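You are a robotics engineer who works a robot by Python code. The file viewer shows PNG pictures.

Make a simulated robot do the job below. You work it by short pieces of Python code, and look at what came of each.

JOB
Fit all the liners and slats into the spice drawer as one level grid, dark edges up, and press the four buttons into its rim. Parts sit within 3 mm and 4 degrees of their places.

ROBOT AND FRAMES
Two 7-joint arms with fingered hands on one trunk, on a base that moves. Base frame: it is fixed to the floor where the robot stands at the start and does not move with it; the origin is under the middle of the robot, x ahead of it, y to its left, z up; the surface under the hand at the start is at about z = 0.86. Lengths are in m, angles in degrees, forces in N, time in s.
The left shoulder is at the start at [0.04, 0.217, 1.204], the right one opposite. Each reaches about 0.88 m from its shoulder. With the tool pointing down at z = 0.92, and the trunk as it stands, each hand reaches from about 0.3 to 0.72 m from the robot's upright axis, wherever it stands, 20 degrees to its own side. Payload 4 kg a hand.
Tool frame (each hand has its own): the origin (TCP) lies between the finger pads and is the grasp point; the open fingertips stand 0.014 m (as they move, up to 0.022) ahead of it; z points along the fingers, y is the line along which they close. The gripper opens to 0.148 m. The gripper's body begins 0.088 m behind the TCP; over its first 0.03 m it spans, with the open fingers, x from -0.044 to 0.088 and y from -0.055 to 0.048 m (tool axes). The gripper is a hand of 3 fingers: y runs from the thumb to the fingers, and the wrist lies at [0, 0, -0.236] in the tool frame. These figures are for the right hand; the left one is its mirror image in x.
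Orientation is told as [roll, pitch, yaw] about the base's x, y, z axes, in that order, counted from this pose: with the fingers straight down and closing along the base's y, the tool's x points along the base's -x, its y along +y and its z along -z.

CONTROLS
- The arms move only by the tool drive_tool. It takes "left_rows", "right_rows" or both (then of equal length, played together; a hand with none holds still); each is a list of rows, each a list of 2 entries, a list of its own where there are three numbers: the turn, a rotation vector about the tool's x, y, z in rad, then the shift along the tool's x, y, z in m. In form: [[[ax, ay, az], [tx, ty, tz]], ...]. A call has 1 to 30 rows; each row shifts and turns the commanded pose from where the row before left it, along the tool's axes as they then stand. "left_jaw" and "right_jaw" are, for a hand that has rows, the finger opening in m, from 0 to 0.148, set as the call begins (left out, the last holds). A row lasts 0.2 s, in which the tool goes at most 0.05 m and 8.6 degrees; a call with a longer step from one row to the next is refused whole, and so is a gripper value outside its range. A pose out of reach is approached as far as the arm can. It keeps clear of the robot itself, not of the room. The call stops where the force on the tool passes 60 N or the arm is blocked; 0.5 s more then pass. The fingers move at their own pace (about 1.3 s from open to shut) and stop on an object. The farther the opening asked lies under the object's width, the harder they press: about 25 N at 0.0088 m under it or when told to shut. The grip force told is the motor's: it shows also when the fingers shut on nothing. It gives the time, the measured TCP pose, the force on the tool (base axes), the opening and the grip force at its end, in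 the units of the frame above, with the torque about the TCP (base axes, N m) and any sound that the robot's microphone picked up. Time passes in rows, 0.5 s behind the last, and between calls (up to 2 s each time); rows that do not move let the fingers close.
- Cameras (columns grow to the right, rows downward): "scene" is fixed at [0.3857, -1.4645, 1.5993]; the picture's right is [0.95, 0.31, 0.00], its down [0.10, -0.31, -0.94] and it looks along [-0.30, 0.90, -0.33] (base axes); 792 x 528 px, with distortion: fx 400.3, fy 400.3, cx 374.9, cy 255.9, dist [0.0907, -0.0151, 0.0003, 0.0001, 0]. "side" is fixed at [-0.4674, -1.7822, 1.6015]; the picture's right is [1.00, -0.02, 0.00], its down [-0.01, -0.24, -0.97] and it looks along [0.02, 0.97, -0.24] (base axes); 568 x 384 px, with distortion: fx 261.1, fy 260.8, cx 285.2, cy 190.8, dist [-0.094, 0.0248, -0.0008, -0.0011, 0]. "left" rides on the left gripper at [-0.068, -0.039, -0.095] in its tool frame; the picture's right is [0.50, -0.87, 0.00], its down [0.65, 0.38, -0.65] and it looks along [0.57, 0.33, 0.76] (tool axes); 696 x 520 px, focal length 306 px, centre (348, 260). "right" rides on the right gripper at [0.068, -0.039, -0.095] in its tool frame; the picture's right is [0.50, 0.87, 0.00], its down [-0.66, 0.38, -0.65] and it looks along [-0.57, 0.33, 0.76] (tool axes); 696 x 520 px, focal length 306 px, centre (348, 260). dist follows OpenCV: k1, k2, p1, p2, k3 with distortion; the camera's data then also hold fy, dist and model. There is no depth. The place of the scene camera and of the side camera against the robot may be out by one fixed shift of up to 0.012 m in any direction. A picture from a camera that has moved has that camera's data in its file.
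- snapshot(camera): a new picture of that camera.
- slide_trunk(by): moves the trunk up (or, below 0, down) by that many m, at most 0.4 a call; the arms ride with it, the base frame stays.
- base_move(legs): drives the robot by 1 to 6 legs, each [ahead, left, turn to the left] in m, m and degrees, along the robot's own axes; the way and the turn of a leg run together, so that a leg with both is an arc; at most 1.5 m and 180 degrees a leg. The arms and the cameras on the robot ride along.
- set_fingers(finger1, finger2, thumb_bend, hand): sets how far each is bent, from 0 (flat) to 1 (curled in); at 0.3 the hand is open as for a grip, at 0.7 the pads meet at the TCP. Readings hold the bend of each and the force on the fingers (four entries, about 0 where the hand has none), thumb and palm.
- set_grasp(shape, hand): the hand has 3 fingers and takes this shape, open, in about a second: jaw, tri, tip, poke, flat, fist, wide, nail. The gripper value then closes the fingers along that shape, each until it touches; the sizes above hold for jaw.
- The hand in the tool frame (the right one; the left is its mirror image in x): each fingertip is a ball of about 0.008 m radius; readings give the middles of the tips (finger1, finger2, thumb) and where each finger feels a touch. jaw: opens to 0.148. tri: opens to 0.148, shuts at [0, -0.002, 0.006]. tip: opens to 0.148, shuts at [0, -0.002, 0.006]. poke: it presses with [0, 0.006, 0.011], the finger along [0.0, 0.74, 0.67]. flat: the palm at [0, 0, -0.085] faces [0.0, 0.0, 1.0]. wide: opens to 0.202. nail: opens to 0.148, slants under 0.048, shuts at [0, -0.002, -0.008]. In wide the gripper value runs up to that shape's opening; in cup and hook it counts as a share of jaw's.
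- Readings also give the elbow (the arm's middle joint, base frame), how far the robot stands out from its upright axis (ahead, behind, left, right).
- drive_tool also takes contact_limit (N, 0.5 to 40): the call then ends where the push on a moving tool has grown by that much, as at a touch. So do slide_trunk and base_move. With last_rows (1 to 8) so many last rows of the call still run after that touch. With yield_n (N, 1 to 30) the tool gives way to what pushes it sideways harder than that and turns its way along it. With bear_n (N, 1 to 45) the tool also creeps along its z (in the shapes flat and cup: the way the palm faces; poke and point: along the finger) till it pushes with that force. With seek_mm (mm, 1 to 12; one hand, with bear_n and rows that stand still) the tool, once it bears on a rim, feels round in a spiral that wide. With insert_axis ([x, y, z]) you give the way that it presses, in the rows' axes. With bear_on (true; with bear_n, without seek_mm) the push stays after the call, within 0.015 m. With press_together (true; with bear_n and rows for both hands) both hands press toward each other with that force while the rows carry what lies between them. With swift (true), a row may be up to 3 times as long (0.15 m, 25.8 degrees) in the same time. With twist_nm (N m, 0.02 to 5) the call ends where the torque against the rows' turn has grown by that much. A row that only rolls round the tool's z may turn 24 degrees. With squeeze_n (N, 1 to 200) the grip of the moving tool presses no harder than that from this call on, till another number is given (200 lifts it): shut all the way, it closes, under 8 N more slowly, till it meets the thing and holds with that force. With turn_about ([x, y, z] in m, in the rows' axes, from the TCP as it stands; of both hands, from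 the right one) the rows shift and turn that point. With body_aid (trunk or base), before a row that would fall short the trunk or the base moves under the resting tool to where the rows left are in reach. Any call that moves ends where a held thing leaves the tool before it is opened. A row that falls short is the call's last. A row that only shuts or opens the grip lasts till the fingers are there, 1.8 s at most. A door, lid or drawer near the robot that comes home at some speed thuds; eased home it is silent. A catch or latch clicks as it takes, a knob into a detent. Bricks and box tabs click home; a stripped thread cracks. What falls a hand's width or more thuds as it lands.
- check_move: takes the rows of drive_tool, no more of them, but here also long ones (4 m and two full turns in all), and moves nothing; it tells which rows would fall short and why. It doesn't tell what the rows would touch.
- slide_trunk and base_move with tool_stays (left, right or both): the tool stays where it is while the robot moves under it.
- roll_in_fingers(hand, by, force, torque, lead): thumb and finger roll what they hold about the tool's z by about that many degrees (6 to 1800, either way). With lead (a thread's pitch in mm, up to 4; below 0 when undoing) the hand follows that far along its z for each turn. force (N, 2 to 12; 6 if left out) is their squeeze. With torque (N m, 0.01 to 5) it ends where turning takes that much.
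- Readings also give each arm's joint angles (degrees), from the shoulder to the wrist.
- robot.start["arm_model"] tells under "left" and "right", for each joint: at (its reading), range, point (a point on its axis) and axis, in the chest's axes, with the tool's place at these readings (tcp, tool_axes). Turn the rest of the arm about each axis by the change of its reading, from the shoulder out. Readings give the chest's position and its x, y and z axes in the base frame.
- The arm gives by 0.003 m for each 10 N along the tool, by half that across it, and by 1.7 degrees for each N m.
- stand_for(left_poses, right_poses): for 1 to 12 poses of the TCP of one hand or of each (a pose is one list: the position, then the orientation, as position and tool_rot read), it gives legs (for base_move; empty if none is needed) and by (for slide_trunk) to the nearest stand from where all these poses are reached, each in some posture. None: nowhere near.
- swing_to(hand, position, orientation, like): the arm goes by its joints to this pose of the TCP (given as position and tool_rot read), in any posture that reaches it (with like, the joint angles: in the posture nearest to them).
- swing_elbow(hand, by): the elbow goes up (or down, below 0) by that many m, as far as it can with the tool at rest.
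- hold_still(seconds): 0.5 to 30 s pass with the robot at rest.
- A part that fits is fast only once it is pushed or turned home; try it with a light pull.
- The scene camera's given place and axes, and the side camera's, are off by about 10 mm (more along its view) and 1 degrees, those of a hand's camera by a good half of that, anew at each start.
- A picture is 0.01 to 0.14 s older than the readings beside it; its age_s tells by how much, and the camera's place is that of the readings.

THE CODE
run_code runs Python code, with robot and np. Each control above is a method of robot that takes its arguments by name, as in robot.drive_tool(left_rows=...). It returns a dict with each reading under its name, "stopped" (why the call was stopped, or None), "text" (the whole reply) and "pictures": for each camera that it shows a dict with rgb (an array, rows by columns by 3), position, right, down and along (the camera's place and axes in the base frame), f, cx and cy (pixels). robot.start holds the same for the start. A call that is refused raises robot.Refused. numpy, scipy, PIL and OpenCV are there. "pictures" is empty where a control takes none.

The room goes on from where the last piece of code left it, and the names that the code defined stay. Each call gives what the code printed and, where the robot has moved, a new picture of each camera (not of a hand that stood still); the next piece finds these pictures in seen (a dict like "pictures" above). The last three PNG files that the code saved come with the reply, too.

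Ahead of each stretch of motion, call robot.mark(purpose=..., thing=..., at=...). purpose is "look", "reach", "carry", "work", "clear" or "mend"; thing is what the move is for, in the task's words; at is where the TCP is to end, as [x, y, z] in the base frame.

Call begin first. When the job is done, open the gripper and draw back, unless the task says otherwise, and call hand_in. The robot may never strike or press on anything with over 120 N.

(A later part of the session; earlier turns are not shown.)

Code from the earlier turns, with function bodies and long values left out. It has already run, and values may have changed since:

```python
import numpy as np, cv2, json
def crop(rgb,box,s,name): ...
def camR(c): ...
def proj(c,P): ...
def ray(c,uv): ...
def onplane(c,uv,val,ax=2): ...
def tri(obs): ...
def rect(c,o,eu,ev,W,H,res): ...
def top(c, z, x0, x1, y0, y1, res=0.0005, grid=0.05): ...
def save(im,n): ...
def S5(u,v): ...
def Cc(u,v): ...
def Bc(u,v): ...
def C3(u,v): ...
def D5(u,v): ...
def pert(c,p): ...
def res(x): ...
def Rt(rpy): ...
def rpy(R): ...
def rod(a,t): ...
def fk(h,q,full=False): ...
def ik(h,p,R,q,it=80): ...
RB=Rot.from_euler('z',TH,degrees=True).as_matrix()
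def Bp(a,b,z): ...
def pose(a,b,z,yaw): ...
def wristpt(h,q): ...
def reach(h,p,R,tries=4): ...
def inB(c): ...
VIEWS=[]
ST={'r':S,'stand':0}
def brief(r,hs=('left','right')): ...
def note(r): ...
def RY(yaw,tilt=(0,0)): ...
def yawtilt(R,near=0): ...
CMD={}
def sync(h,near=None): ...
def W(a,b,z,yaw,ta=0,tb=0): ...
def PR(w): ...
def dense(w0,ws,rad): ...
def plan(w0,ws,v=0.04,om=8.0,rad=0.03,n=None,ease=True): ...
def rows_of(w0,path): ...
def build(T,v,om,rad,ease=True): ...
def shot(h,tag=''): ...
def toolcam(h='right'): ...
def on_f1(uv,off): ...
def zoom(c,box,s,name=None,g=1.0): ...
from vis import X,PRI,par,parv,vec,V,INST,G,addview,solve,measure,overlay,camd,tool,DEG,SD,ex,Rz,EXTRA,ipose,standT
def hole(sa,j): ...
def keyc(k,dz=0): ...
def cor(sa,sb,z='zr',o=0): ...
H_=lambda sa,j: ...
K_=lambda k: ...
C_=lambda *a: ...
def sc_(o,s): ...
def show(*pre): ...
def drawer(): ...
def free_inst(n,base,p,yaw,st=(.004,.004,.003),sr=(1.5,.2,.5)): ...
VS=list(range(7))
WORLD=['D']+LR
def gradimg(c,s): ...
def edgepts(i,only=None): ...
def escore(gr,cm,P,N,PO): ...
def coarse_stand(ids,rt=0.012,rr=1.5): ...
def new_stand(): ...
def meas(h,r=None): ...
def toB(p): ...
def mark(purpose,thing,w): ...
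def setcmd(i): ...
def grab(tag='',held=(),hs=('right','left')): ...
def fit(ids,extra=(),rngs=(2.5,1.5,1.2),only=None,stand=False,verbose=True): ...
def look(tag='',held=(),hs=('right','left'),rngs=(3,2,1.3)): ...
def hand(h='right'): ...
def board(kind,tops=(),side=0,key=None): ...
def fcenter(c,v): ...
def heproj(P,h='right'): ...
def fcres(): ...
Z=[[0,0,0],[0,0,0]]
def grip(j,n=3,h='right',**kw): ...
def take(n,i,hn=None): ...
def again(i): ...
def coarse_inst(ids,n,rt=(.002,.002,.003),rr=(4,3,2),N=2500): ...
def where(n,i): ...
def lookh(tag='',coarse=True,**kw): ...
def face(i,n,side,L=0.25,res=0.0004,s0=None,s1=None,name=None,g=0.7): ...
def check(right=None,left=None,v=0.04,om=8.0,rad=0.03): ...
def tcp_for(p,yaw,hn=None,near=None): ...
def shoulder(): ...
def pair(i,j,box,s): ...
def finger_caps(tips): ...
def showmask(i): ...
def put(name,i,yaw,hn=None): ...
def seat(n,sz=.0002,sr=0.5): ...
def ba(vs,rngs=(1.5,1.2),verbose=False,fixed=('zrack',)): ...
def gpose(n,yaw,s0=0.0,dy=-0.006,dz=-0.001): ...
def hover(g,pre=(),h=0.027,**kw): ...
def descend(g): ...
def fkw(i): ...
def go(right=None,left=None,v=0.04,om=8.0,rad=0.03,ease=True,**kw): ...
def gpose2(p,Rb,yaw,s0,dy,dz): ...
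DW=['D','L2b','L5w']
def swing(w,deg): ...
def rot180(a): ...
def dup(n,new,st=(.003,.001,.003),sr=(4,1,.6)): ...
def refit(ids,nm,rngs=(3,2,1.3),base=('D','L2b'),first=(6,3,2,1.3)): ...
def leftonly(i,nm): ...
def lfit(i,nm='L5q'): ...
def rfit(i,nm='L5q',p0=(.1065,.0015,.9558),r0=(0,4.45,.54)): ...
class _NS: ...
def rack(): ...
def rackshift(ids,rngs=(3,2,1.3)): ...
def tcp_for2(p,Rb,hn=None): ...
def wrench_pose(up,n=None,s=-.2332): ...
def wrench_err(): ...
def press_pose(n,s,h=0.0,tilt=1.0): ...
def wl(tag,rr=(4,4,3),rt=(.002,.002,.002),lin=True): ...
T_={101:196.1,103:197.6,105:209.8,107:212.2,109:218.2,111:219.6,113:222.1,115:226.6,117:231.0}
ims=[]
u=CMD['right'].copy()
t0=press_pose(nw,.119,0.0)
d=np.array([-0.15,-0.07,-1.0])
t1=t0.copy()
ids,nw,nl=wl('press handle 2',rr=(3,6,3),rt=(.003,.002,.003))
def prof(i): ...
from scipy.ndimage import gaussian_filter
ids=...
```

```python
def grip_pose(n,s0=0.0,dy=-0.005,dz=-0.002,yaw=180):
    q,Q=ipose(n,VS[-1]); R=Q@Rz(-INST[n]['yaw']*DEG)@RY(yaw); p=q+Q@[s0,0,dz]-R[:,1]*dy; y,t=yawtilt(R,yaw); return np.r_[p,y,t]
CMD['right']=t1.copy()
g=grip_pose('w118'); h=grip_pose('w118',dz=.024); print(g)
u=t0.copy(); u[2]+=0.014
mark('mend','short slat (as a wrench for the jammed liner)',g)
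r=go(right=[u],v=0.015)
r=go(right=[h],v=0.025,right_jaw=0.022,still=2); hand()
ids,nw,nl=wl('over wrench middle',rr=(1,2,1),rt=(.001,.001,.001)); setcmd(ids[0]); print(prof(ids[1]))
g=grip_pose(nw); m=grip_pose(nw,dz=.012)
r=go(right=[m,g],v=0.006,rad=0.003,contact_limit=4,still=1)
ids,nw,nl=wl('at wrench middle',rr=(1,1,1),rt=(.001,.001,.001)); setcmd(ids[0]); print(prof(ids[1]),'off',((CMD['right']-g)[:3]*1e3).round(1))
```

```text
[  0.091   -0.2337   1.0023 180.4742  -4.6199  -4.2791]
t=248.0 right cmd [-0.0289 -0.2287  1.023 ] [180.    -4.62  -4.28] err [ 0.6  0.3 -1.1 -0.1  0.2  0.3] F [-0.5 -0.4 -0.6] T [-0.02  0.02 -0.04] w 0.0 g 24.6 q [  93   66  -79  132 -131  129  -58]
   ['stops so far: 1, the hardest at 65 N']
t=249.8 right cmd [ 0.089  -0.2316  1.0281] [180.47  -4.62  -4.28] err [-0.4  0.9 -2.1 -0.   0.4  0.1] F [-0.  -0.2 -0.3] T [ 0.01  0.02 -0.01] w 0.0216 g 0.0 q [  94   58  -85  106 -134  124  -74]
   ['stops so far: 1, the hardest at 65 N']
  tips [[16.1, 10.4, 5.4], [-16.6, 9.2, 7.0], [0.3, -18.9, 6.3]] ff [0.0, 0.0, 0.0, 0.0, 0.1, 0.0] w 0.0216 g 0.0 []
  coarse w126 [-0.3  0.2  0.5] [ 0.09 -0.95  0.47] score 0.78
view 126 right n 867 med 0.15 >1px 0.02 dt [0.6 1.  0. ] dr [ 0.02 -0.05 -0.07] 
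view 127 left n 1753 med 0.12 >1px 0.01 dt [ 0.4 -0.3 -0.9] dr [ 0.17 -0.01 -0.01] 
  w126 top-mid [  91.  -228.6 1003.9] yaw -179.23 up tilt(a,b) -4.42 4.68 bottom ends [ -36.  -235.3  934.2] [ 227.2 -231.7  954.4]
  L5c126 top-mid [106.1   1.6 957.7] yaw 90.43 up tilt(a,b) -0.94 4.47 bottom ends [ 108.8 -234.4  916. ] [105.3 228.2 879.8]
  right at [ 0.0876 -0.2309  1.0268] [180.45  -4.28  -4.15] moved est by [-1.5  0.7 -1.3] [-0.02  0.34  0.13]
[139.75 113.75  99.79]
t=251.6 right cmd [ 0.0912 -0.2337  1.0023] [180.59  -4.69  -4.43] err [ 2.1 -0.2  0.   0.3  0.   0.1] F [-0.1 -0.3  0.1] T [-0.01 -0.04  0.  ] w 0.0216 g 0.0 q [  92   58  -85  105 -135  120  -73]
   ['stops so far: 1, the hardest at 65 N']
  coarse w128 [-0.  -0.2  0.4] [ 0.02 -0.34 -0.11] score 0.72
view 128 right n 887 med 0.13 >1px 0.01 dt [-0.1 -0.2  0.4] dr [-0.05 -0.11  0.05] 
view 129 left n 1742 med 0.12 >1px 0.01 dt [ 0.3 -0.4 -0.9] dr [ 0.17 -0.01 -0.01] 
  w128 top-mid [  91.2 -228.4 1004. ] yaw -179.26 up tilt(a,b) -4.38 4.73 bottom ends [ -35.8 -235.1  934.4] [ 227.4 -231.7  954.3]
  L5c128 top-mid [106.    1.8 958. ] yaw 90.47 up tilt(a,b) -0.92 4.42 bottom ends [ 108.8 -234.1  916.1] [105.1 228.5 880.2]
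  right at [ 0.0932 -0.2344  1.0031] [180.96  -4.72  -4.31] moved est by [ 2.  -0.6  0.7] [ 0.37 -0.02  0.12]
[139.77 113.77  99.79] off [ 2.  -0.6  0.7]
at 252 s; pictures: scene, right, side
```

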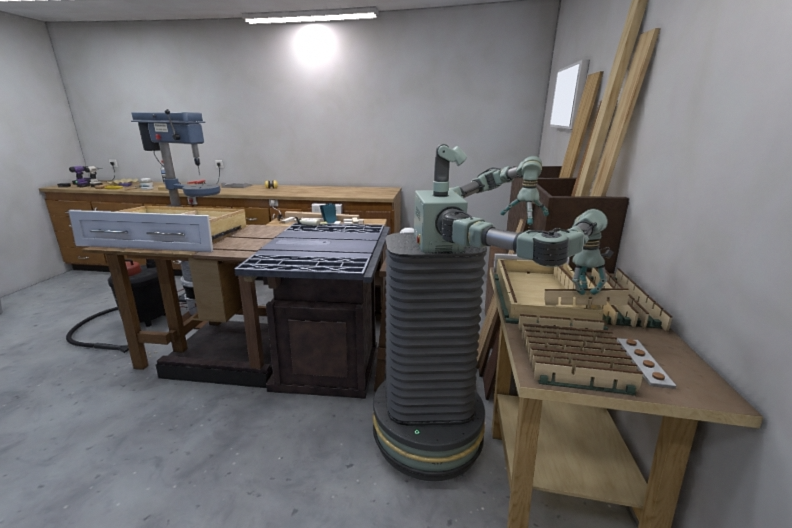

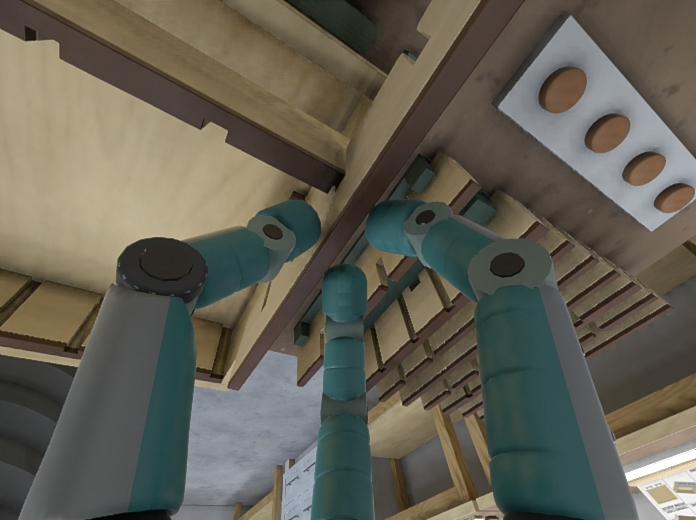

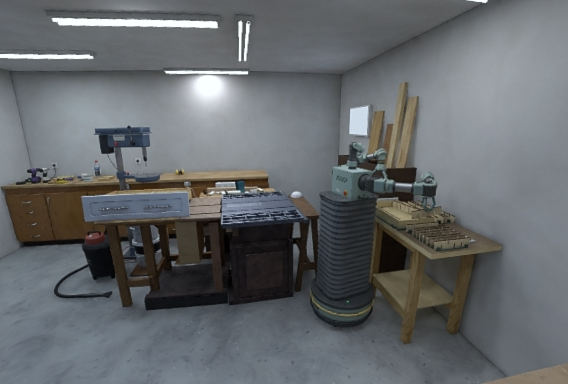

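```python
hn=take(nw,ids[0],'s8h%d'%ids[0]); DW.remove(nw)
grip(0.0,3); i=grab('gripped',held=[hn])[1]; print('gripped',prof(i))
a=tcp_for2(*wrench_pose(0.003)); b=tcp_for2(*wrench_pose(0.018))
mark('mend','far long liner',b)
r=go(right=[a,b],v=0.005,om=1.5,rad=0.002,still=1); hand()
ids=lookh('s8 half up'); wrench_err(); print('half up',prof(ids[1]))
c=tcp_for2(*wrench_pose(-0.001))
r=go(right=[c],v=0.004,om=1.5,contact_limit=3,still=1)
ids=lookh('s8 down again'); wrench_err(); print('down',prof(ids[1]))
```

```text
t=253.1 None F [0.5 0.3 0.9] T [ 0.01 -0.02  0.  ]
  tips [[4.6, 3.8, 4.4], [-5.8, 4.5, 4.1], [0.0, -14.0, 4.7]] ff [0.1, 0.0, 0.0, 0.1, 21.5, 0.1] w 0.0098 g 24.9 [('right_touch', [None, None, [-0.0003, -0.0092, 0.0056]])]
gripped [139.76 113.98  99.95]
t=255.1 right cmd [ 0.0954 -0.2326  1.0225] [178.9   -4.41  -0.85] err [-0.8 -1.  -1.3  0.1 -0.2  0.1] F [ 0.5 -0.1 -1. ] T [-0.   -0.02  0.03] w 0.0091 g 24.8 q [  95   57  -87  101 -133  125  -76]
   ['stops so far: 1, the hardest at 65 N']
  tips [[4.6, 3.8, 4.4], [-5.8, 4.5, 4.1], [0.0, -14.0, 4.7]] ff [0.0, 0.0, 0.1, 0.0, 22.8, 0.0] w 0.0091 g 24.8 [('right_touch', [None, None, [-0.0006, -0.0089, 0.005]])]
view 132 right n 696 med 0.20 >1px 0.03 dt [-0.2  0.4  0.3] dr [-0.03  0.02 -0.03] 
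view 133 left n 1688 med 0.12 >1px 0.01 dt [ 0.2 -0.3 -1. ] dr [ 0.16 -0.02  0.  ] 
  right at [ 0.0952 -0.2337  1.0216] [178.86  -4.71  -0.68] moved est by [-0.2 -1.1 -1. ] [-0.04 -0.3   0.17]
  left at [-0.0448  0.2499  1.1306] [119.76   0.2   -0.26] moved est by [ 0.1 -0.1  0.1] [-0.    0.    0.02]
  coarse s8h132 [0.3 0.3 1.7] [ 0.9 -0.1 -0.4] score 0.78
view 132 right n 912 med 0.19 >1px 0.02 dt [-0.2  0.4  0.3] dr [-0.03  0.02 -0.03] 
view 133 left n 1759 med 0.12 >1px 0.00 dt [ 0.2 -0.3 -1. ] dr [ 0.16 -0.02  0.  ] 
  right at [ 0.0952 -0.2337  1.0216] [178.86  -4.71  -0.68] moved est by [-0. -0.  0.] [-0.  0. -0.]
s8h132.t0=-2.13(0.09)  s8h132.t1=-5.48(0.06)  s8h132.t2=-2.99(0.12)  s8h132.r0=0.80(0.10)  s8h132.r1=0.14(0.07)  s8h132.r2=-0.27(0.04)
  s8h132 top-mid [  93.1 -227.9 1024.1] yaw 178.24 up tilt(a,b) -0.87 5.53 bottom ends [ -37.9 -229.7  962. ] [ 226.  -237.8  966.8]
  pts {'right': 221, 'left': 85}
  notch roof/mouth vs tongue top (s,y,z) [-2.1  0.6 18.4] [ -2.7   0.6 -11.6] rel rot [ 1.11 -0.02 -0.3 ]
half up [139.75 114.06 100.18]
t=256.9 right cmd [ 0.0961 -0.2337  1.0021] [179.17  -3.6   -0.73] err [ 0.6  2.   1.  -0.3  0.  -0.2] F [ 0.2  0.1 -1. ] T [-0.03  0.06 -0.02] w 0.0091 g 25.4 q [  92   57  -85  101 -132  121  -74]
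   ['stops so far: 1, the hardest at 65 N']
view 134 right n 708 med 0.24 >1px 0.01 dt [0.2 0.7 0.3] dr [-0.09  0.06  0.03] 
view 135 left n 1663 med 0.13 >1px 0.01 dt [ 0.2 -0.3 -1. ] dr [ 0.17 -0.03  0.  ] 
  right at [ 0.0964 -0.2322  1.0031] [178.75  -3.6   -0.8 ] moved est by [0.3 1.5 1.1] [-0.42 -0.   -0.08]
  left at [-0.0449  0.2498  1.1307] [119.76   0.2   -0.28] moved est by [-0.2 -0.1  0. ] [ 0.    0.01 -0.01]
  coarse s8h134 [-0.3 -0.2  0.6] [ 0.11 -0.4  -0.12] score 0.80
view 134 right n 921 med 0.21 >1px 0.00 dt [0.2 0.6 0.3] dr [-0.09  0.06  0.02] 
view 135 left n 1729 med 0.12 >1px 0.00 dt [ 0.2 -0.3 -1. ] dr [ 0.17 -0.03  0.  ] 
  right at [ 0.0964 -0.2322  1.0031] [178.75  -3.6   -0.81] moved est by [ 0. -0.  0.] [-0.    0.01 -0.01]
s8h134.t0=-2.06(0.09)  s8h134.t1=-5.48(0.06)  s8h134.t2=-3.01(0.12)  s8h134.r0=0.89(0.11)  s8h134.r1=0.14(0.07)  s8h134.r2=-0.26(0.04)
  s8h134 top-mid [  94.4 -226.5 1005.8] yaw 178.12 up tilt(a,b) -1.00 4.50 bottom ends [ -36.4 -226.9  943.3] [ 227.4 -235.6  948.6]
  pts {'right': 219, 'left': 75}
  notch roof/mouth vs tongue top (s,y,z) [ 1.3 -0.5  0.2] [  1.2  -0.6 -29.8] rel rot [ 0.08  0.08 -0.43]
down [139.78 114.35 100.29]
at 257 s; pictures: scene, right, side
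```

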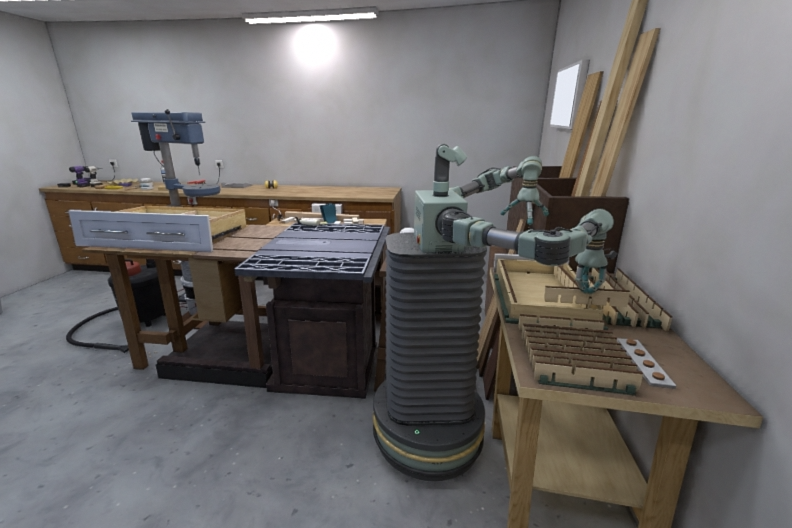

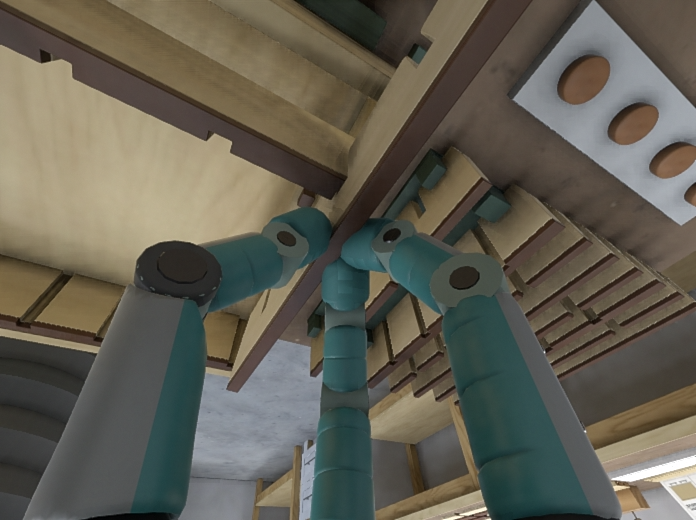

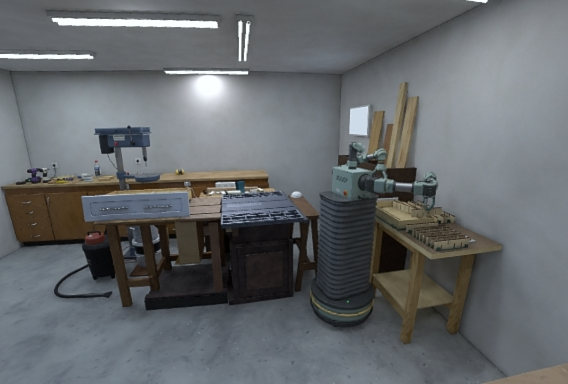

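```python
def chk(tag):
    ids=grab(tag,held=[ST['held']] if ST['held'] else []); print(tag,'t=%.1f'%ST['r']['time_s'],prof(ids[1]),lfit(ids[1])[0].round(2),'F',(np.array(ST['r']['right_force'])@RB).round(1)); return ids
r=note(robot.drive_tool(right_rows=[Z]*15)); chk('rest 3 s')
w0=CMD['right'].copy(); up=ipose(DW[-1],VS[-1])[1][:,2]
path=[]
for k in range(7):
    for dz in (0.002,0.005,0.002,-0.002):
        w=w0.copy(); w[:3]+=up*dz; path.append(w)
path.append(w0.copy())
mark('mend','far long liner',w0)
r=note(robot.drive_tool(right_rows=rows_of(w0,path))); print(r['stopped']); hand(); ids=chk('tap 6 s')
```

```text
rest 3 s t=260.0 [139.79 114.75 100.53] [105.94   1.91 958.66  -0.89   4.32   0.46] F [-0.5  0.7 -0.6]
None
  tips [[3.4, 4.0, 4.7], [-5.8, 4.5, 4.1], [0.0, -14.0, 4.7]] ff [0.0, 0.0, 0.1, 0.1, 23.3, 0.0] w 0.0091 g 25.1 [('right_touch', [None, None, [0.0005, -0.0092, 0.0053]])]
tap 6 s t=266.1 [139.8  115.01 101.07] [105.83   2.   959.39  -0.93   4.23   0.43] F [-0.6 -0.7 -1. ]
at 266 s; pictures: scene, side
```

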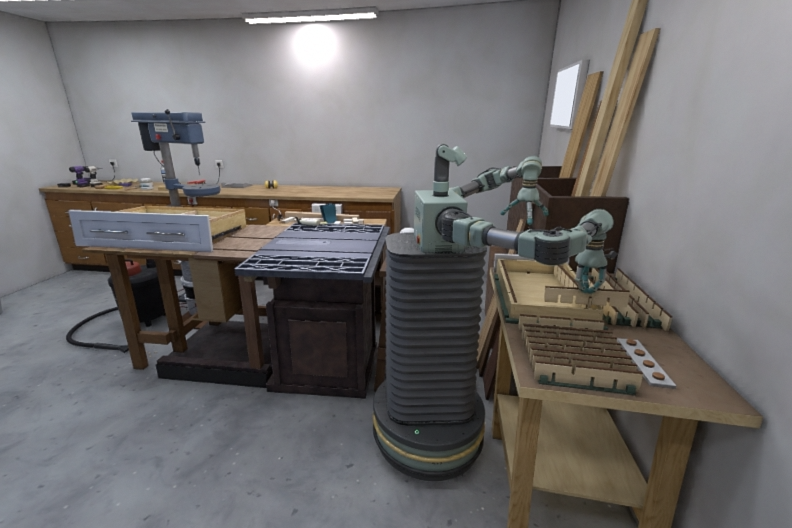

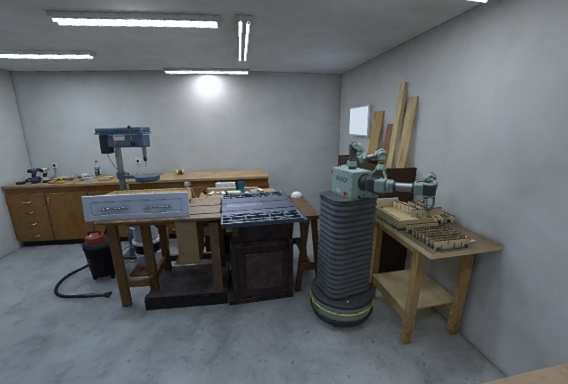

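```python
def prof(i):
    for k in range(3): PRI['v%d.r%d'%(i,k)]=(0,1*DEG); PRI['v%d.t%d'%(i,k)]=(0,0.005)
    V[i]['obs']={}; fit([i],only=['D','L2b'],rngs=(3,2,1.3),verbose=False)
    im=rect(camd(i),[.145,.222,.936],[0,-1,0],[-1,0,0],.042,.06,.0001).astype(float)
    p=im[...,1].mean(1); a=.145-np.arange(len(p))*.0001; d=np.gradient(gaussian_filter(p,3))
    def edge(lo,hi,sg):
        m=(a>lo)&(a<hi); w=np.maximum(sg*d[m]-0.5*(sg*d[m]).max(),0); return (a[m]*w).sum()/w.sum()*1e3
    wall=edge(.137,.143,-1); e2=edge(.093,.118,1)
    return np.array([wall,e2-wall+140]).round(2)
def lfit2(i,nm):
    V[i]['obs']={}; V[i]['insts']=[(nm if n.startswith('L5') else n) for n in V[i]['insts']]
    fit([i],only=['D','L2b'],rngs=(3,2,1.3),verbose=False); fit([i],extra=[nm],only=['D','L2b',nm],rngs=(3,2,1.3,1.3),verbose=False)
    o=np.r_[vec(nm+'.t',3)*1e3,vec(nm+'.r',3)/DEG]; return o.round(2),'left %.1f right %.1f'%(o[2]-239.5*np.sin(o[4]*DEG),o[2]+239.5*np.sin(o[4]*DEG))
def chk(tag):
    nm='L5d%d'%len(VIEWS); dup(DW[-1],nm,st=(.002,.001,.005),sr=(2,1,.2))
    ids=grab(tag,held=[ST['held']] if ST['held'] else []); print(tag,'t=%.1f'%ST['r']['time_s'],prof(ids[1]),*lfit2(ids[1],nm),'F',(np.array(ST['r']['right_force'])@RB).round(1)); return ids
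ids=chk('before')
for k in range(2):
    r=note(robot.hold_still(seconds=12)); ids=chk('hold %d'%k)
save(overlay(ids[1],(280,60,600,520),s=2.5),'a.png')
```

```text
before t=266.1 [139.81 101.15] [105.8    2.05 959.45  -0.92   4.21   0.44] left 941.9 right 977.0 F [-0.6 -0.7 -1. ]
hold 0 t=278.1 [139.79 101.23] [105.89   1.91 959.22  -0.95   4.17   0.42] left 941.8 right 976.7 F [ 0.2  0.2 -1.4]
hold 1 t=290.1 [139.77 101.23] [105.83   1.93 959.37  -1.05   4.2    0.43] left 941.8 right 976.9 F [0.  0.1 0. ]
at 290 s; pictures: scene, side, a.png
```

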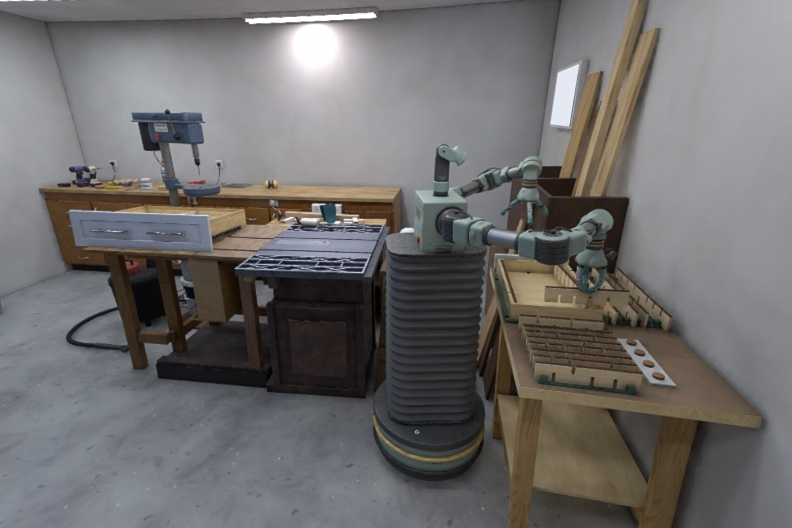

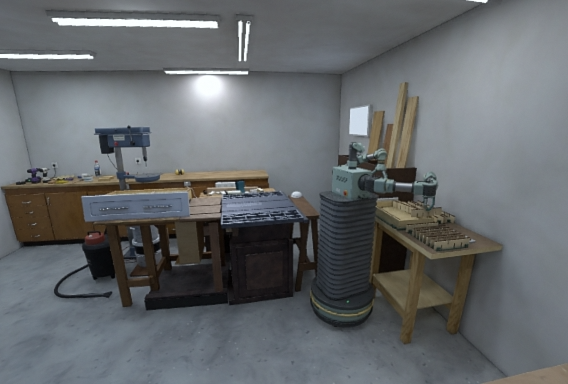

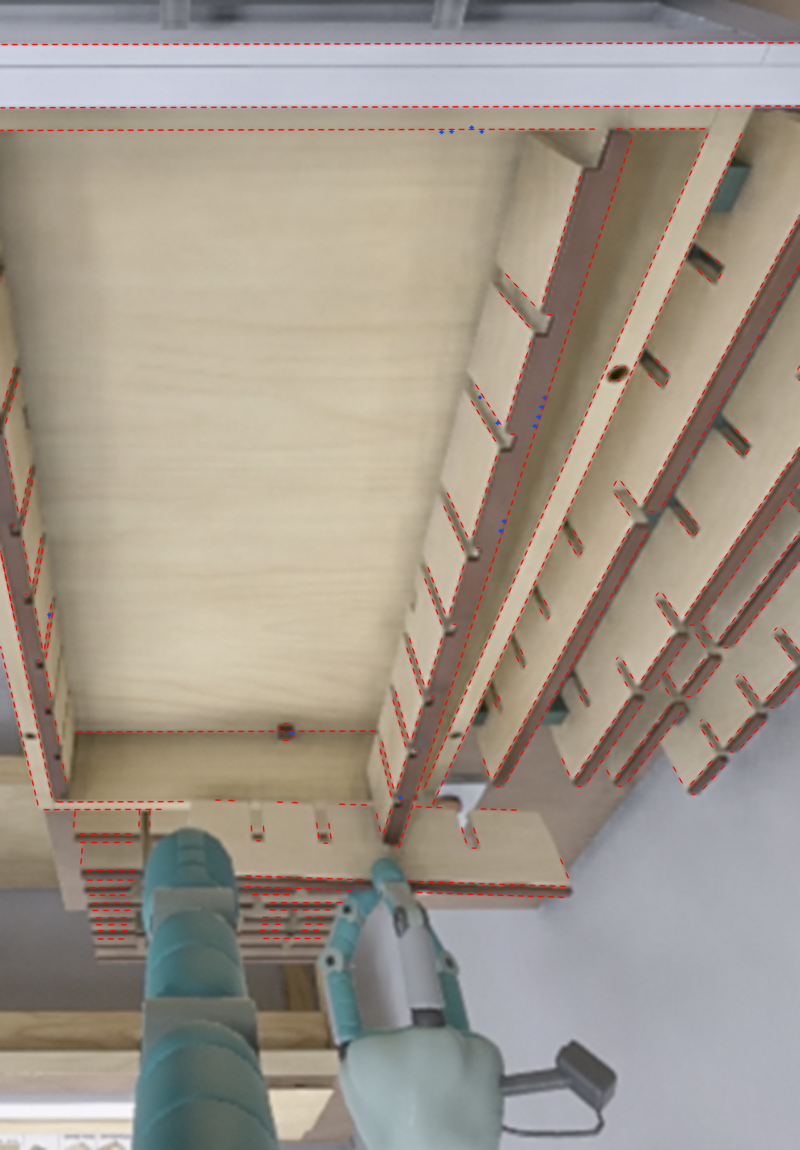

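```python
w=CMD['right'].copy(); w[:3]-=up*0.003
mark('mend','far long liner',w)
r=go(right=[w],v=0.002,still=26); ids=chk('light press 6 s'); hand()
```

```text
t=296.1 right cmd [ 0.0964 -0.2325  1.0002] [178.75  -3.6   -0.81] err [ 0.1  1.5  1.9  0.   0.1 -0.1] F [-1.8 -0.4  6.7] T [ 0.02 -0.    0.  ] w 0.0091 g 24.9 q [  92   57  -86  101 -132  121  -74]
   ['stops so far: 1, the hardest at 65 N']
light press 6 s t=296.1 [139.78 101.33] [106.11   1.85 959.06  -0.86   4.22   0.41] left 941.4 right 976.7 F [-1.8 -0.4  6.7]
  tips [[3.4, 4.0, 4.7], [-5.8, 4.5, 4.1], [0.0, -14.0, 4.7]] ff [0.0, 0.0, 0.0, 0.0, 23.6, 0.0] w 0.0091 g 24.9 [('right_touch', [None, None, [0.0002, -0.0091, 0.0049]])]
at 296 s; pictures: scene, side
```

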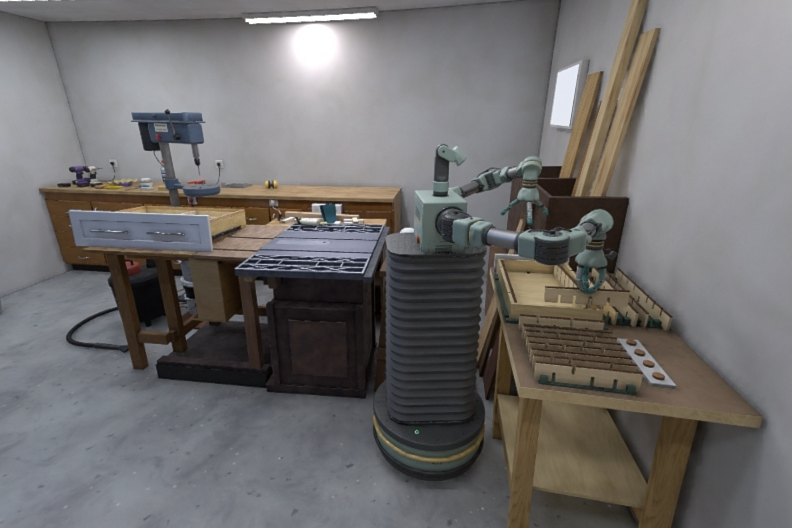

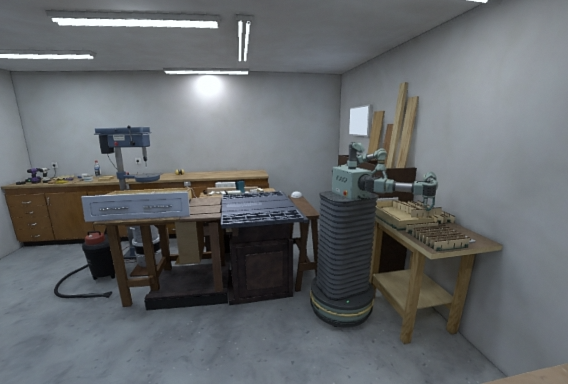

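```python
wb=CMD['right'].copy(); wb[:3]+=up*0.003
def tap(n=15,amp=(0.0035,-0.0025),lat=0.0,rot=0.0):
    w0=CMD['right'].copy(); path=[]
    for k in range(n):
        for j,dz in enumerate(amp):
            w=wb.copy(); w[:3]+=up*dz; sg=1 if k%2 else -1; w[0]+=lat*sg; w[5]+=rot*sg; path.append(w)
    r=note(robot.drive_tool(right_rows=rows_of(w0,path))); CMD['right']=path[-1].copy()
    if r['stopped']: print(r['stopped']); sync('right')
    return r
tap(); ids=chk('quick taps'); hand(); print(meas('right')[0])
```

```text
quick taps t=302.5 [139.8  102.26] [106.06   2.28 959.46  -0.66   3.9    0.35] left 943.2 right 975.8 F [0.2 0.1 1.3]
  tips [[3.4, 4.0, 4.7], [-5.8, 4.5, 4.1], [0.0, -14.0, 4.7]] ff [0.0, 0.1, 0.0, 0.0, 23.5, 0.0] w 0.0091 g 24.9 [('right_touch', [None, None, [-0.0008, -0.0093, 0.0056]])]
[ 0.0948 -0.2323  1.0019]
at 302 s; pictures: scene, side
```

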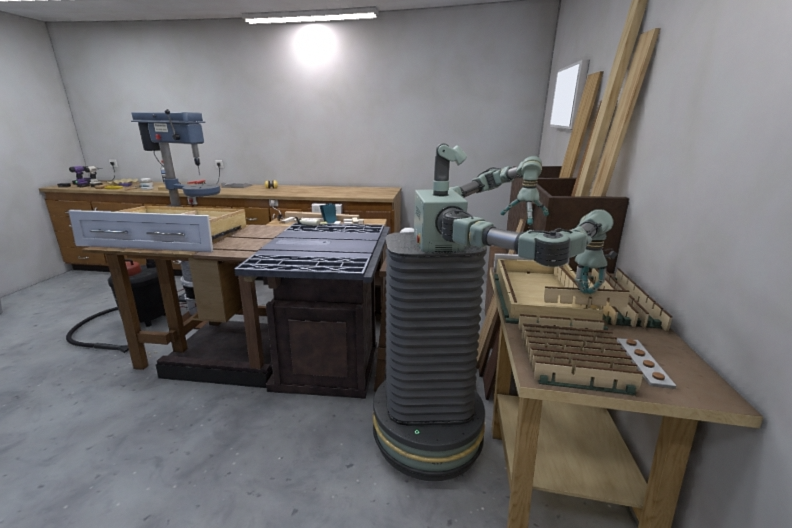

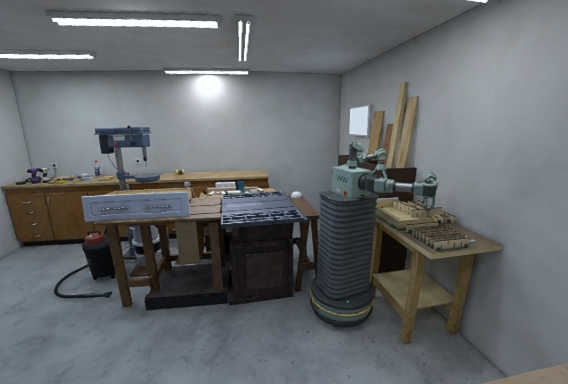

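```python
mark('mend','far long liner',wb)
tap(lat=0.0015); ids=chk('taps+rattle'); print(meas('right')[0])
tap(); ids=chk('taps'); print(meas('right')[0]); hand()
save(overlay(ids[1],(280,60,600,520),s=2.5),'a.png')
```

```text
taps+rattle t=308.8 [139.79 102.4 ] [105.39   2.3  959.66  -1.77   3.88   0.21] left 943.4 right 975.9 F [-1.  -0.8  1.6]
[ 0.0946 -0.2321  1.0019]
taps t=315.2 [139.78 102.67] [105.98   2.04 959.19  -0.99   3.88   0.2 ] left 943.0 right 975.4 F [-1.1  1.1 -0.6]
[ 0.0947 -0.2324  1.0008]
  tips [[3.4, 4.0, 4.7], [-6.8, 3.9, 2.7], [0.0, -14.0, 4.7]] ff [0.1, 0.0, 0.0, 0.0, 23.9, 0.0] w 0.0091 g 24.8 [('right_touch', [None, None, [-0.0001, -0.0088, 0.0053]])]
at 315 s; pictures: scene, side, a.png
```

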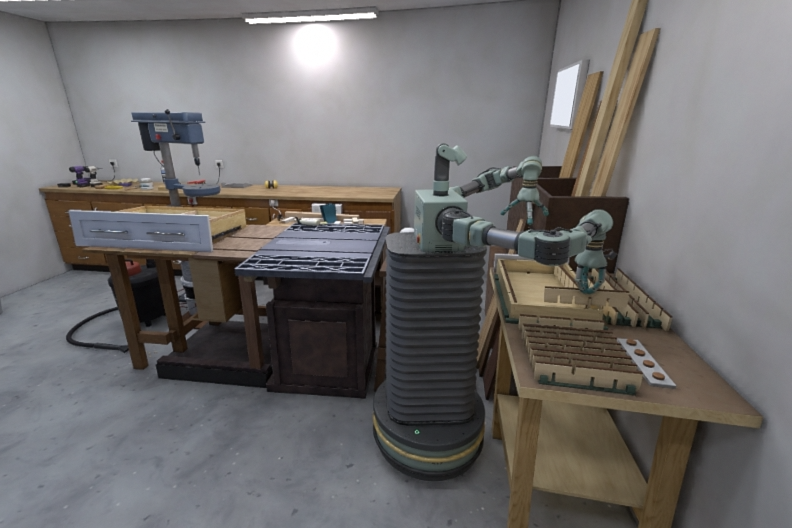

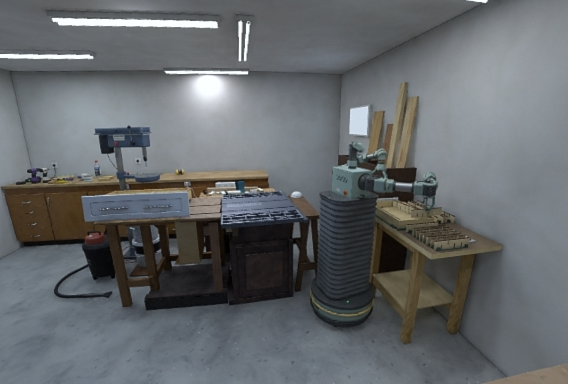

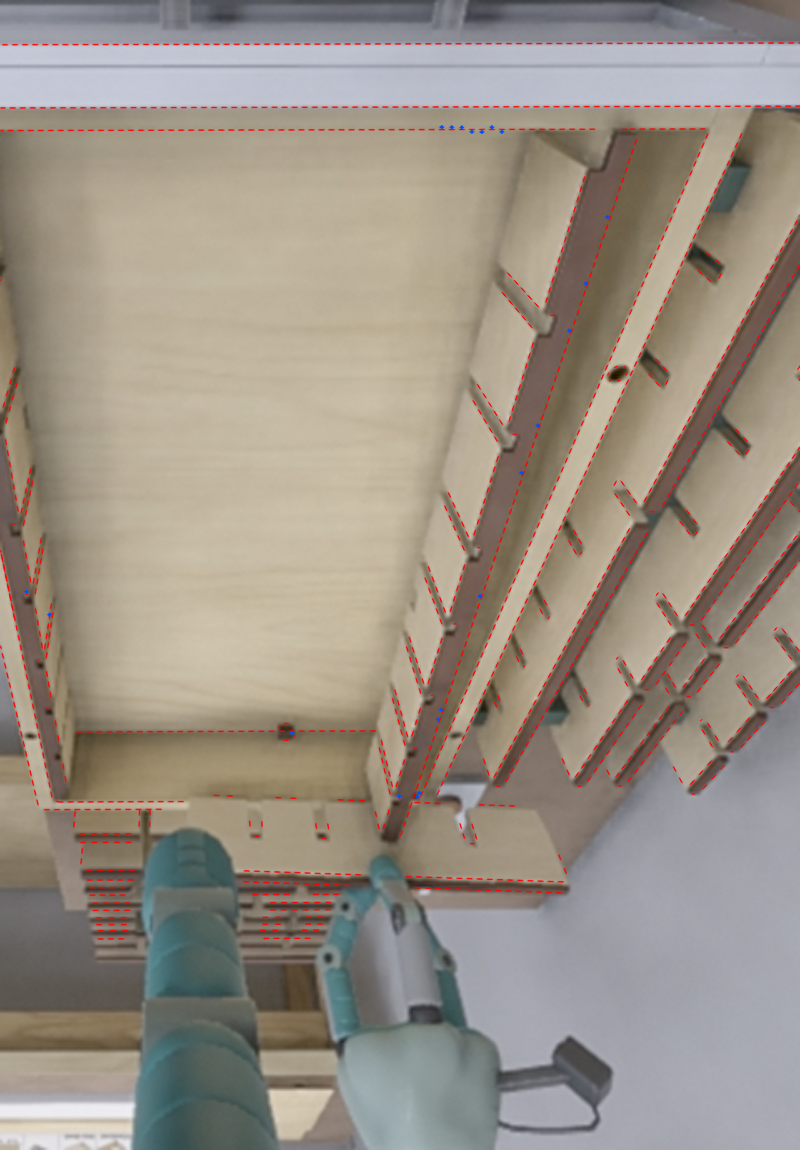

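```python
w=wb.copy(); w[0]-=0.010; w[2]-=0.001
mark('mend','far long liner',w)
r=go(right=[w],v=0.002,contact_limit=12,still=1); ids=chk('lateral test'); hand(); print(meas('right')[0])
```

```text
t=317.0 right cmd [ 0.0864 -0.2322  1.0021] [178.75  -3.6   -0.81] err [ 1.6  0.6 -1.9  0.   0.  -0.3] F [ 1.5  0.2 -1.6] T [-0.01 -0.13  0.02] w 0.0094 g 25.5 q [  91   58  -85  104 -133  121  -72]
   ['stops so far: 1, the hardest at 65 N']
lateral test t=317.0 [139.77 101.65] [103.41   2.23 958.94  -5.89   3.68   0.01] left 943.6 right 974.3 F [ 1.5  0.2 -1.6]
  tips [[3.4, 4.0, 4.7], [-6.2, 4.5, 4.3], [0.0, -14.0, 4.7]] ff [0.1, 0.0, 0.1, 0.1, 23.6, 0.0] w 0.0094 g 25.5 [('right_touch', [None, None, [0.0003, -0.009, 0.0042]])]
[ 0.088  -0.2316  1.0003]
at 317 s; pictures: scene, right, side
```

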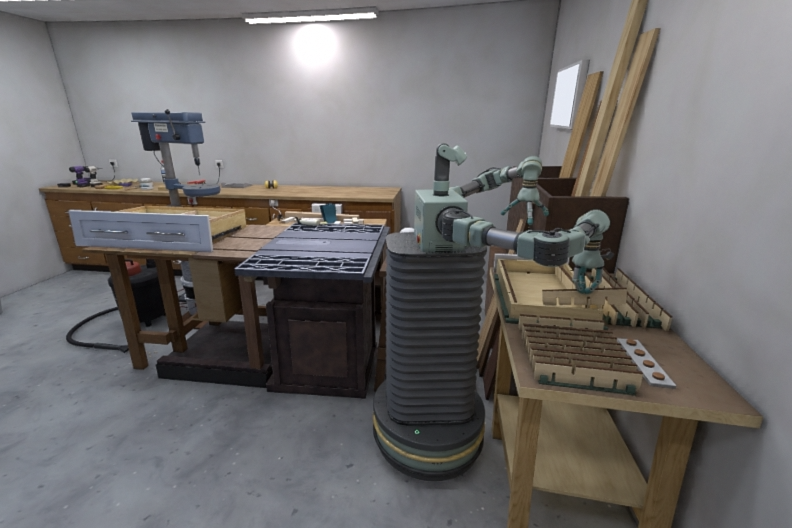

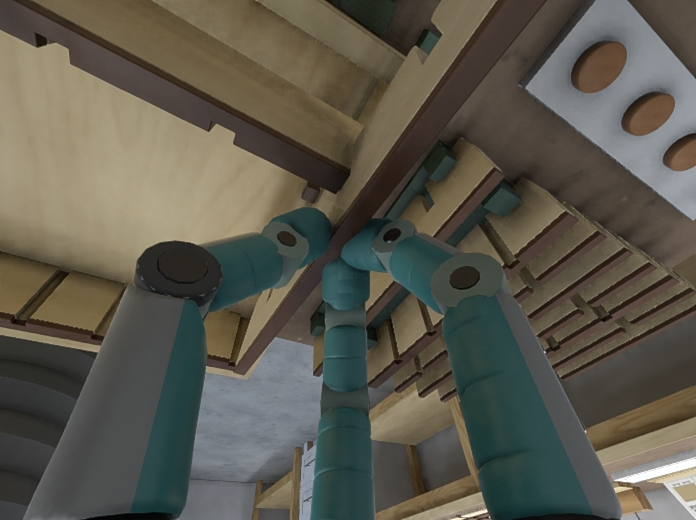

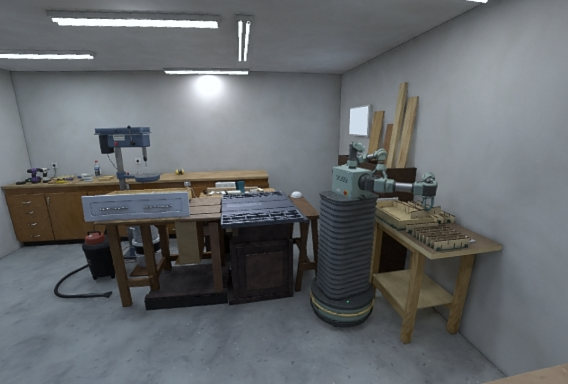

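```python
w=CMD['right'].copy(); w[0]+=0.0115; w[2]+=0.002
mark('mend','far long liner',w)
r=go(right=[w],v=0.003,contact_limit=8,still=1)
dup(DW[-1],'L5e1',st=(.004,.001,.004),sr=(6,1,.5)); X['L5e1.r0']=-1.5*DEG; X['L5e1.t0']=.1055
hn=again(len(VIEWS)); ids=grab('upright again',held=[hn]); fit(ids,only=[n for n in WORLD if n!='L5e1'],rngs=(3,2,1.3),verbose=False)
coarse_inst(ids,'L5e1',rt=(.001,.002,.002),rr=(3,.3,.3)); coarse_inst(ids,hn); fit(ids,extra=['L5e1',hn],rngs=(2.5,1.5,1.2)); VS.extend(ids); ST['ids']=ids; setcmd(ids[0]); where('L5e1',ids[0]); where(hn,ids[0]); wrench_err()
save(overlay(ids[0],s=2),'a.png')
```

```text
t=318.7 right cmd [ 0.0979 -0.2322  1.0041] [178.75  -3.6   -0.81] err [-1.2 -0.  -2.1  0.1  0.   0. ] F [-3.4  0.8  0.6] T [0.04 0.09 0.01] w 0.0094 g 24.9 q [  92   57  -86  101 -132  121  -74]
   ['stops so far: 1, the hardest at 65 N']
  coarse L5e1 [-0.3 -0.4 -0.3] [0.65 0.1  0.12] score 0.71
  coarse s8h156 [0.2 0.1 0.1] [ 0.12 -3.16  0.18] score 0.79
view 156 right n 928 med 0.16 >1px 0.00 dt [-1.4  0.4  0.5] dr [ 0.05 -0.01  0.13] 
view 157 left n 1730 med 0.11 >1px 0.00 dt [-0.1  0.2  1.5] dr [ 0.13 -0.04  0.08] 
  right at [ 0.0969 -0.2322  1.0035] [178.87  -3.59  -0.8 ] moved est by [-1.   0.  -0.6] [0.12 0.01 0.01]
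  L5e1 top-mid [106.    1.7 959.1] yaw 90.11 up tilt(a,b) -1.01 3.96 bottom ends [ 107.5 -233.8  915.2] [106.6 229.  883.2]
  s8h156 top-mid [  94.8 -226.6 1006.3] yaw 178.02 up tilt(a,b) 2.45 4.28 bottom ends [ -39.6 -226.5  951.8] [ 224.1 -235.6  941.2]
  notch roof/mouth vs tongue top (s,y,z) [ 1.5 -0.5  0.6] [  1.3   1.3 -29.3] rel rot [ 0.44 -3.45  0.09]
at 319 s; pictures: scene, right, side, a.png
```

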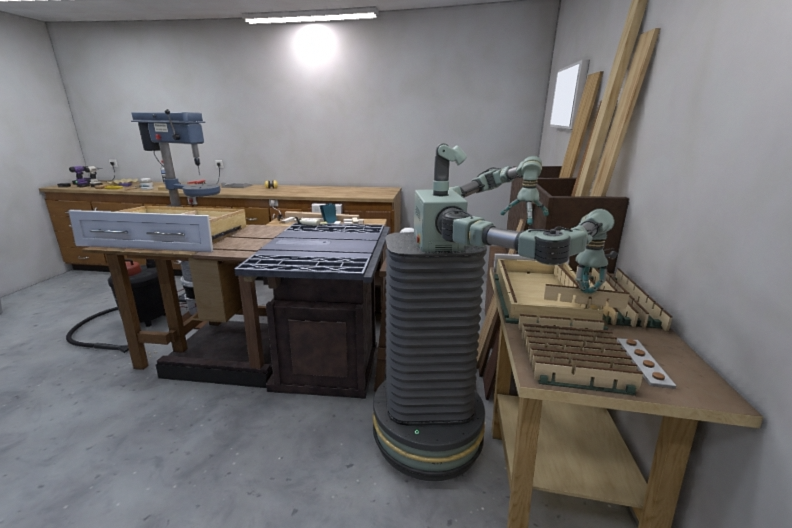

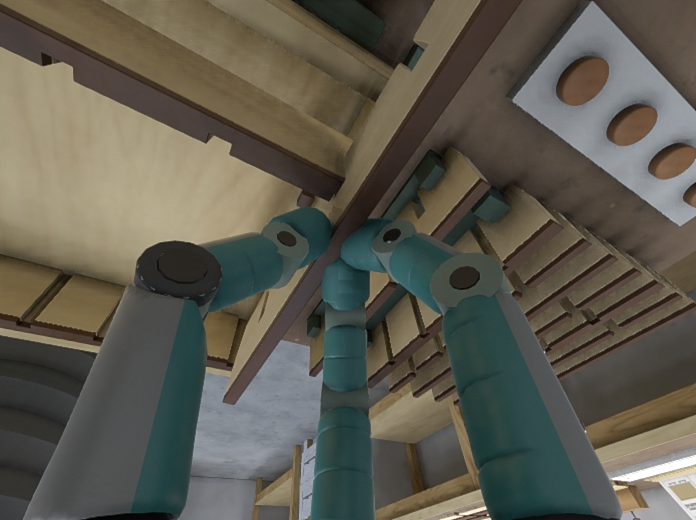

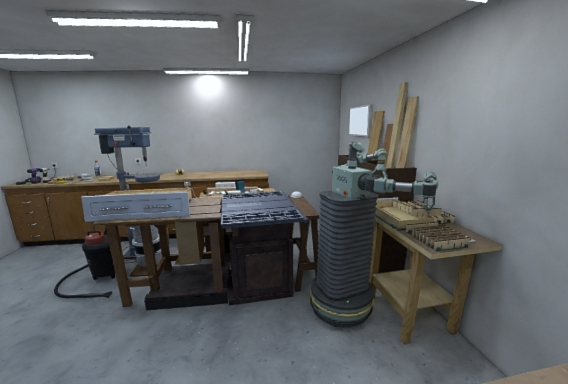

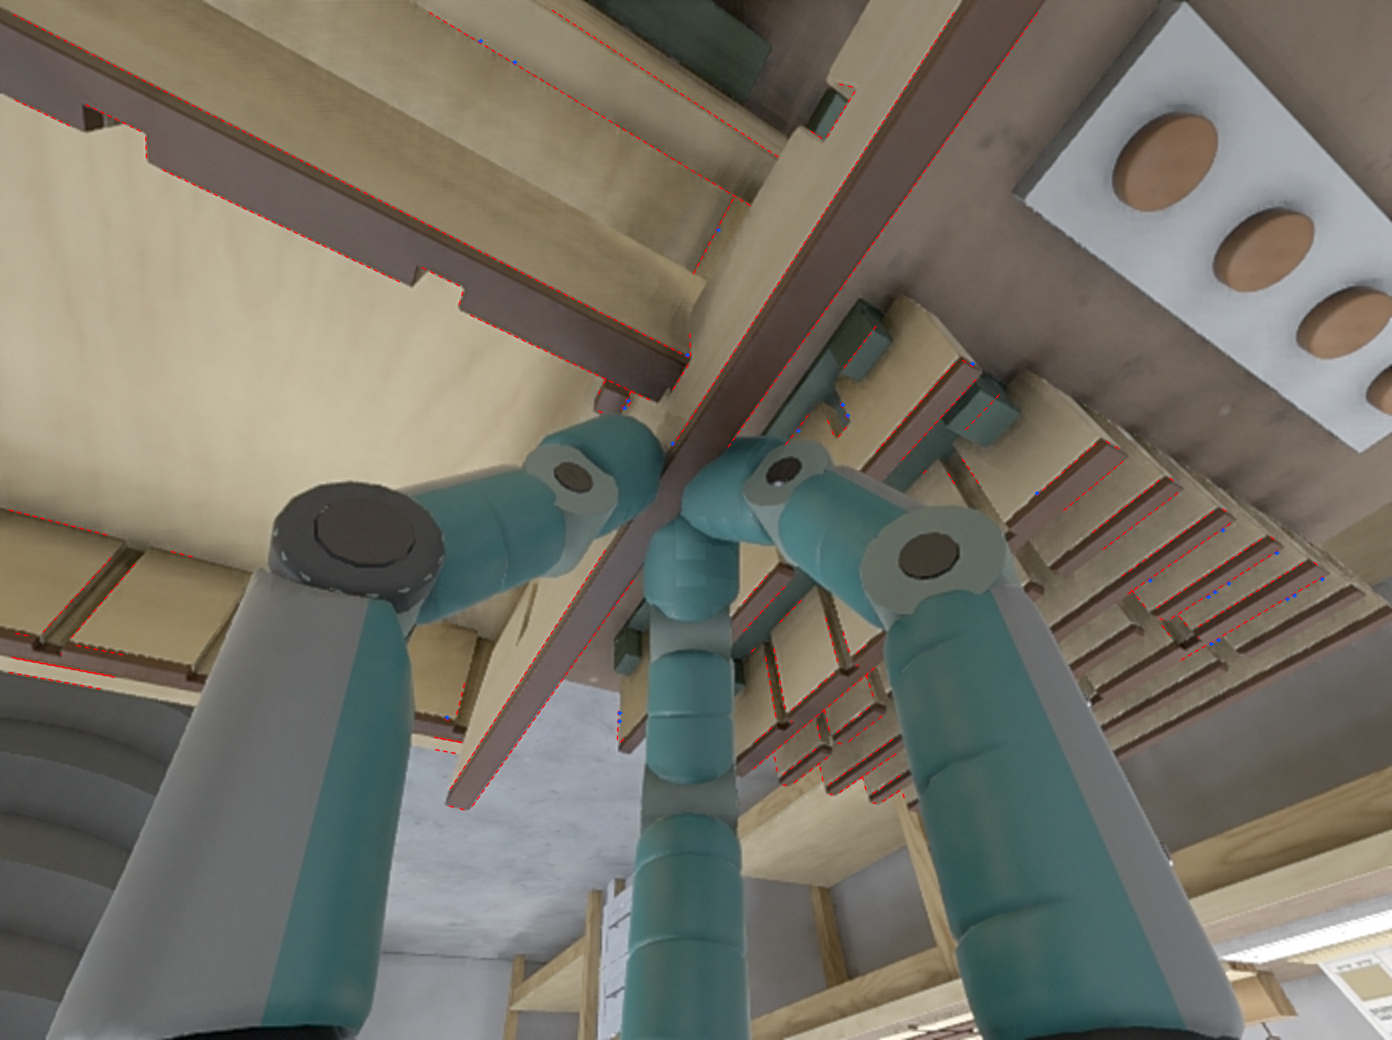

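```python
a=tcp_for2(*wrench_pose(0.005)); b=tcp_for2(*wrench_pose(0.040))
p8,R8=ipose('r8',VS[-1]); R8=Rz(np.arctan2(R8[1,0],R8[0,0]))
t=tcp_for2(p8+[0,0,0.026],R8); print(t)
mark('mend','short slat (back to its rack)',tcp_for2(p8,R8))
r=go(right=[a,b],v=0.008,om=1.5,rad=0.002); hand()
c=b.copy(); c[1]-=0.05; c[0]-=0.02; c[2]+=0.002; d=t.copy(); d[2]=1.02; e=t.copy(); e[2]=1.0
r=go(right=[c,d,e],v=0.03,rad=0.02)
dup(DW[-1],'L5e2',st=(.004,.001,.004),sr=(6,1,.5))
ids=lookh('s8 over slot'); fit(ids[1:],extra=['L5e2'],only=DW); where('L5e2',ids[0])
save(overlay(ids[0],s=2),'a.png')
```

```text
[  0.0019  -0.3607   0.9516 180.5679   0.8004  -3.2265]
t=320.9 right cmd [ 0.094  -0.2312  1.0421] [178.92  -3.25  -4.26] err [-0.  -0.5 -1.2  0.3  0.6  0. ] F [-0.   0.5 -0.2] T [-0.02  0.   -0.04] w 0.0094 g 25.0 q [  97   58  -84  103 -133  124  -75]
   ['stops so far: 1, the hardest at 65 N']
  tips [[3.4, 4.0, 4.7], [-5.7, 3.6, 3.1], [0.0, -14.0, 4.7]] ff [0.0, 0.0, 0.1, 0.0, 23.6, 0.0] w 0.0094 g 25.0 [('right_touch', [None, None, [0.0001, -0.009, 0.0048]])]
t=323.0 right cmd [ 0.0019 -0.3607  1.    ] [180.57   0.8   -3.23] err [ 0.7  0.9  1.1 -0.1  0.2 -0. ] F [-0.3 -0.3 -0.4] T [-0.01  0.   -0.01] w 0.0094 g 24.9 q [  92   85  -84  117 -126  114  -84]
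   ['stops so far: 1, the hardest at 65 N']
view 158 right n 879 med 0.17 >1px 0.04 dt [0.1 0.6 1. ] dr [-0.08  0.01 -0.01] 
view 159 left n 1654 med 0.11 >1px 0.01 dt [ 0.5 -0.8 -0.1] dr [ 0.16 -0.15  0.01] 
  right at [ 0.002  -0.3605  1.001 ] [180.61   0.92  -3.26] moved est by [0.  0.2 1. ] [ 0.04  0.12 -0.03]
  left at [-0.0445  0.2496  1.1306] [119.76   0.24  -0.24] moved est by [ 0.4 -0.2 -0.1] [-0.    0.03  0.04]
  coarse s8h158 [-0.4  0.8 -2.4] [-0.61  1.71 -0.6 ] score 0.72
view 158 right n 1083 med 0.17 >1px 0.04 dt [0.1 0.6 1. ] dr [-0.08  0.01 -0.01] 
view 159 left n 1700 med 0.12 >1px 0.01 dt [ 0.5 -0.8 -0.1] dr [ 0.16 -0.15  0.  ] 
  right at [ 0.002  -0.3605  1.001 ] [180.61   0.93  -3.26] moved est by [ 0. -0.  0.] [ 0.  0. -0.]
s8h158.t0=-2.62(0.09)  s8h158.t1=-5.01(0.07)  s8h158.t2=-1.80(0.17)  s8h158.r0=0.60(0.12)  s8h158.r1=-0.85(0.09)  s8h158.r2=-0.69(0.04)
  s8h158 top-mid [  -0.8 -355.5 1002.7] yaw 179.50 up tilt(a,b) -2.49 -0.30 bottom ends [-130.1 -354.1  937. ] [ 133.7 -356.4  948.5]
  pts {'right': 220, 'left': 41}
view 159 left n 1697 med 0.12 >1px 0.00 dt [ 0.5 -0.7 -0.1] dr [ 0.16 -0.15  0.  ] 
  L5e2 top-mid [106.    2.1 959. ] yaw 90.14 up tilt(a,b) -0.63 3.88 bottom ends [ 107.2 -233.5  914.8] [106.1 229.5 883.4]
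at 323 s; pictures: scene, right, side, a.png
```

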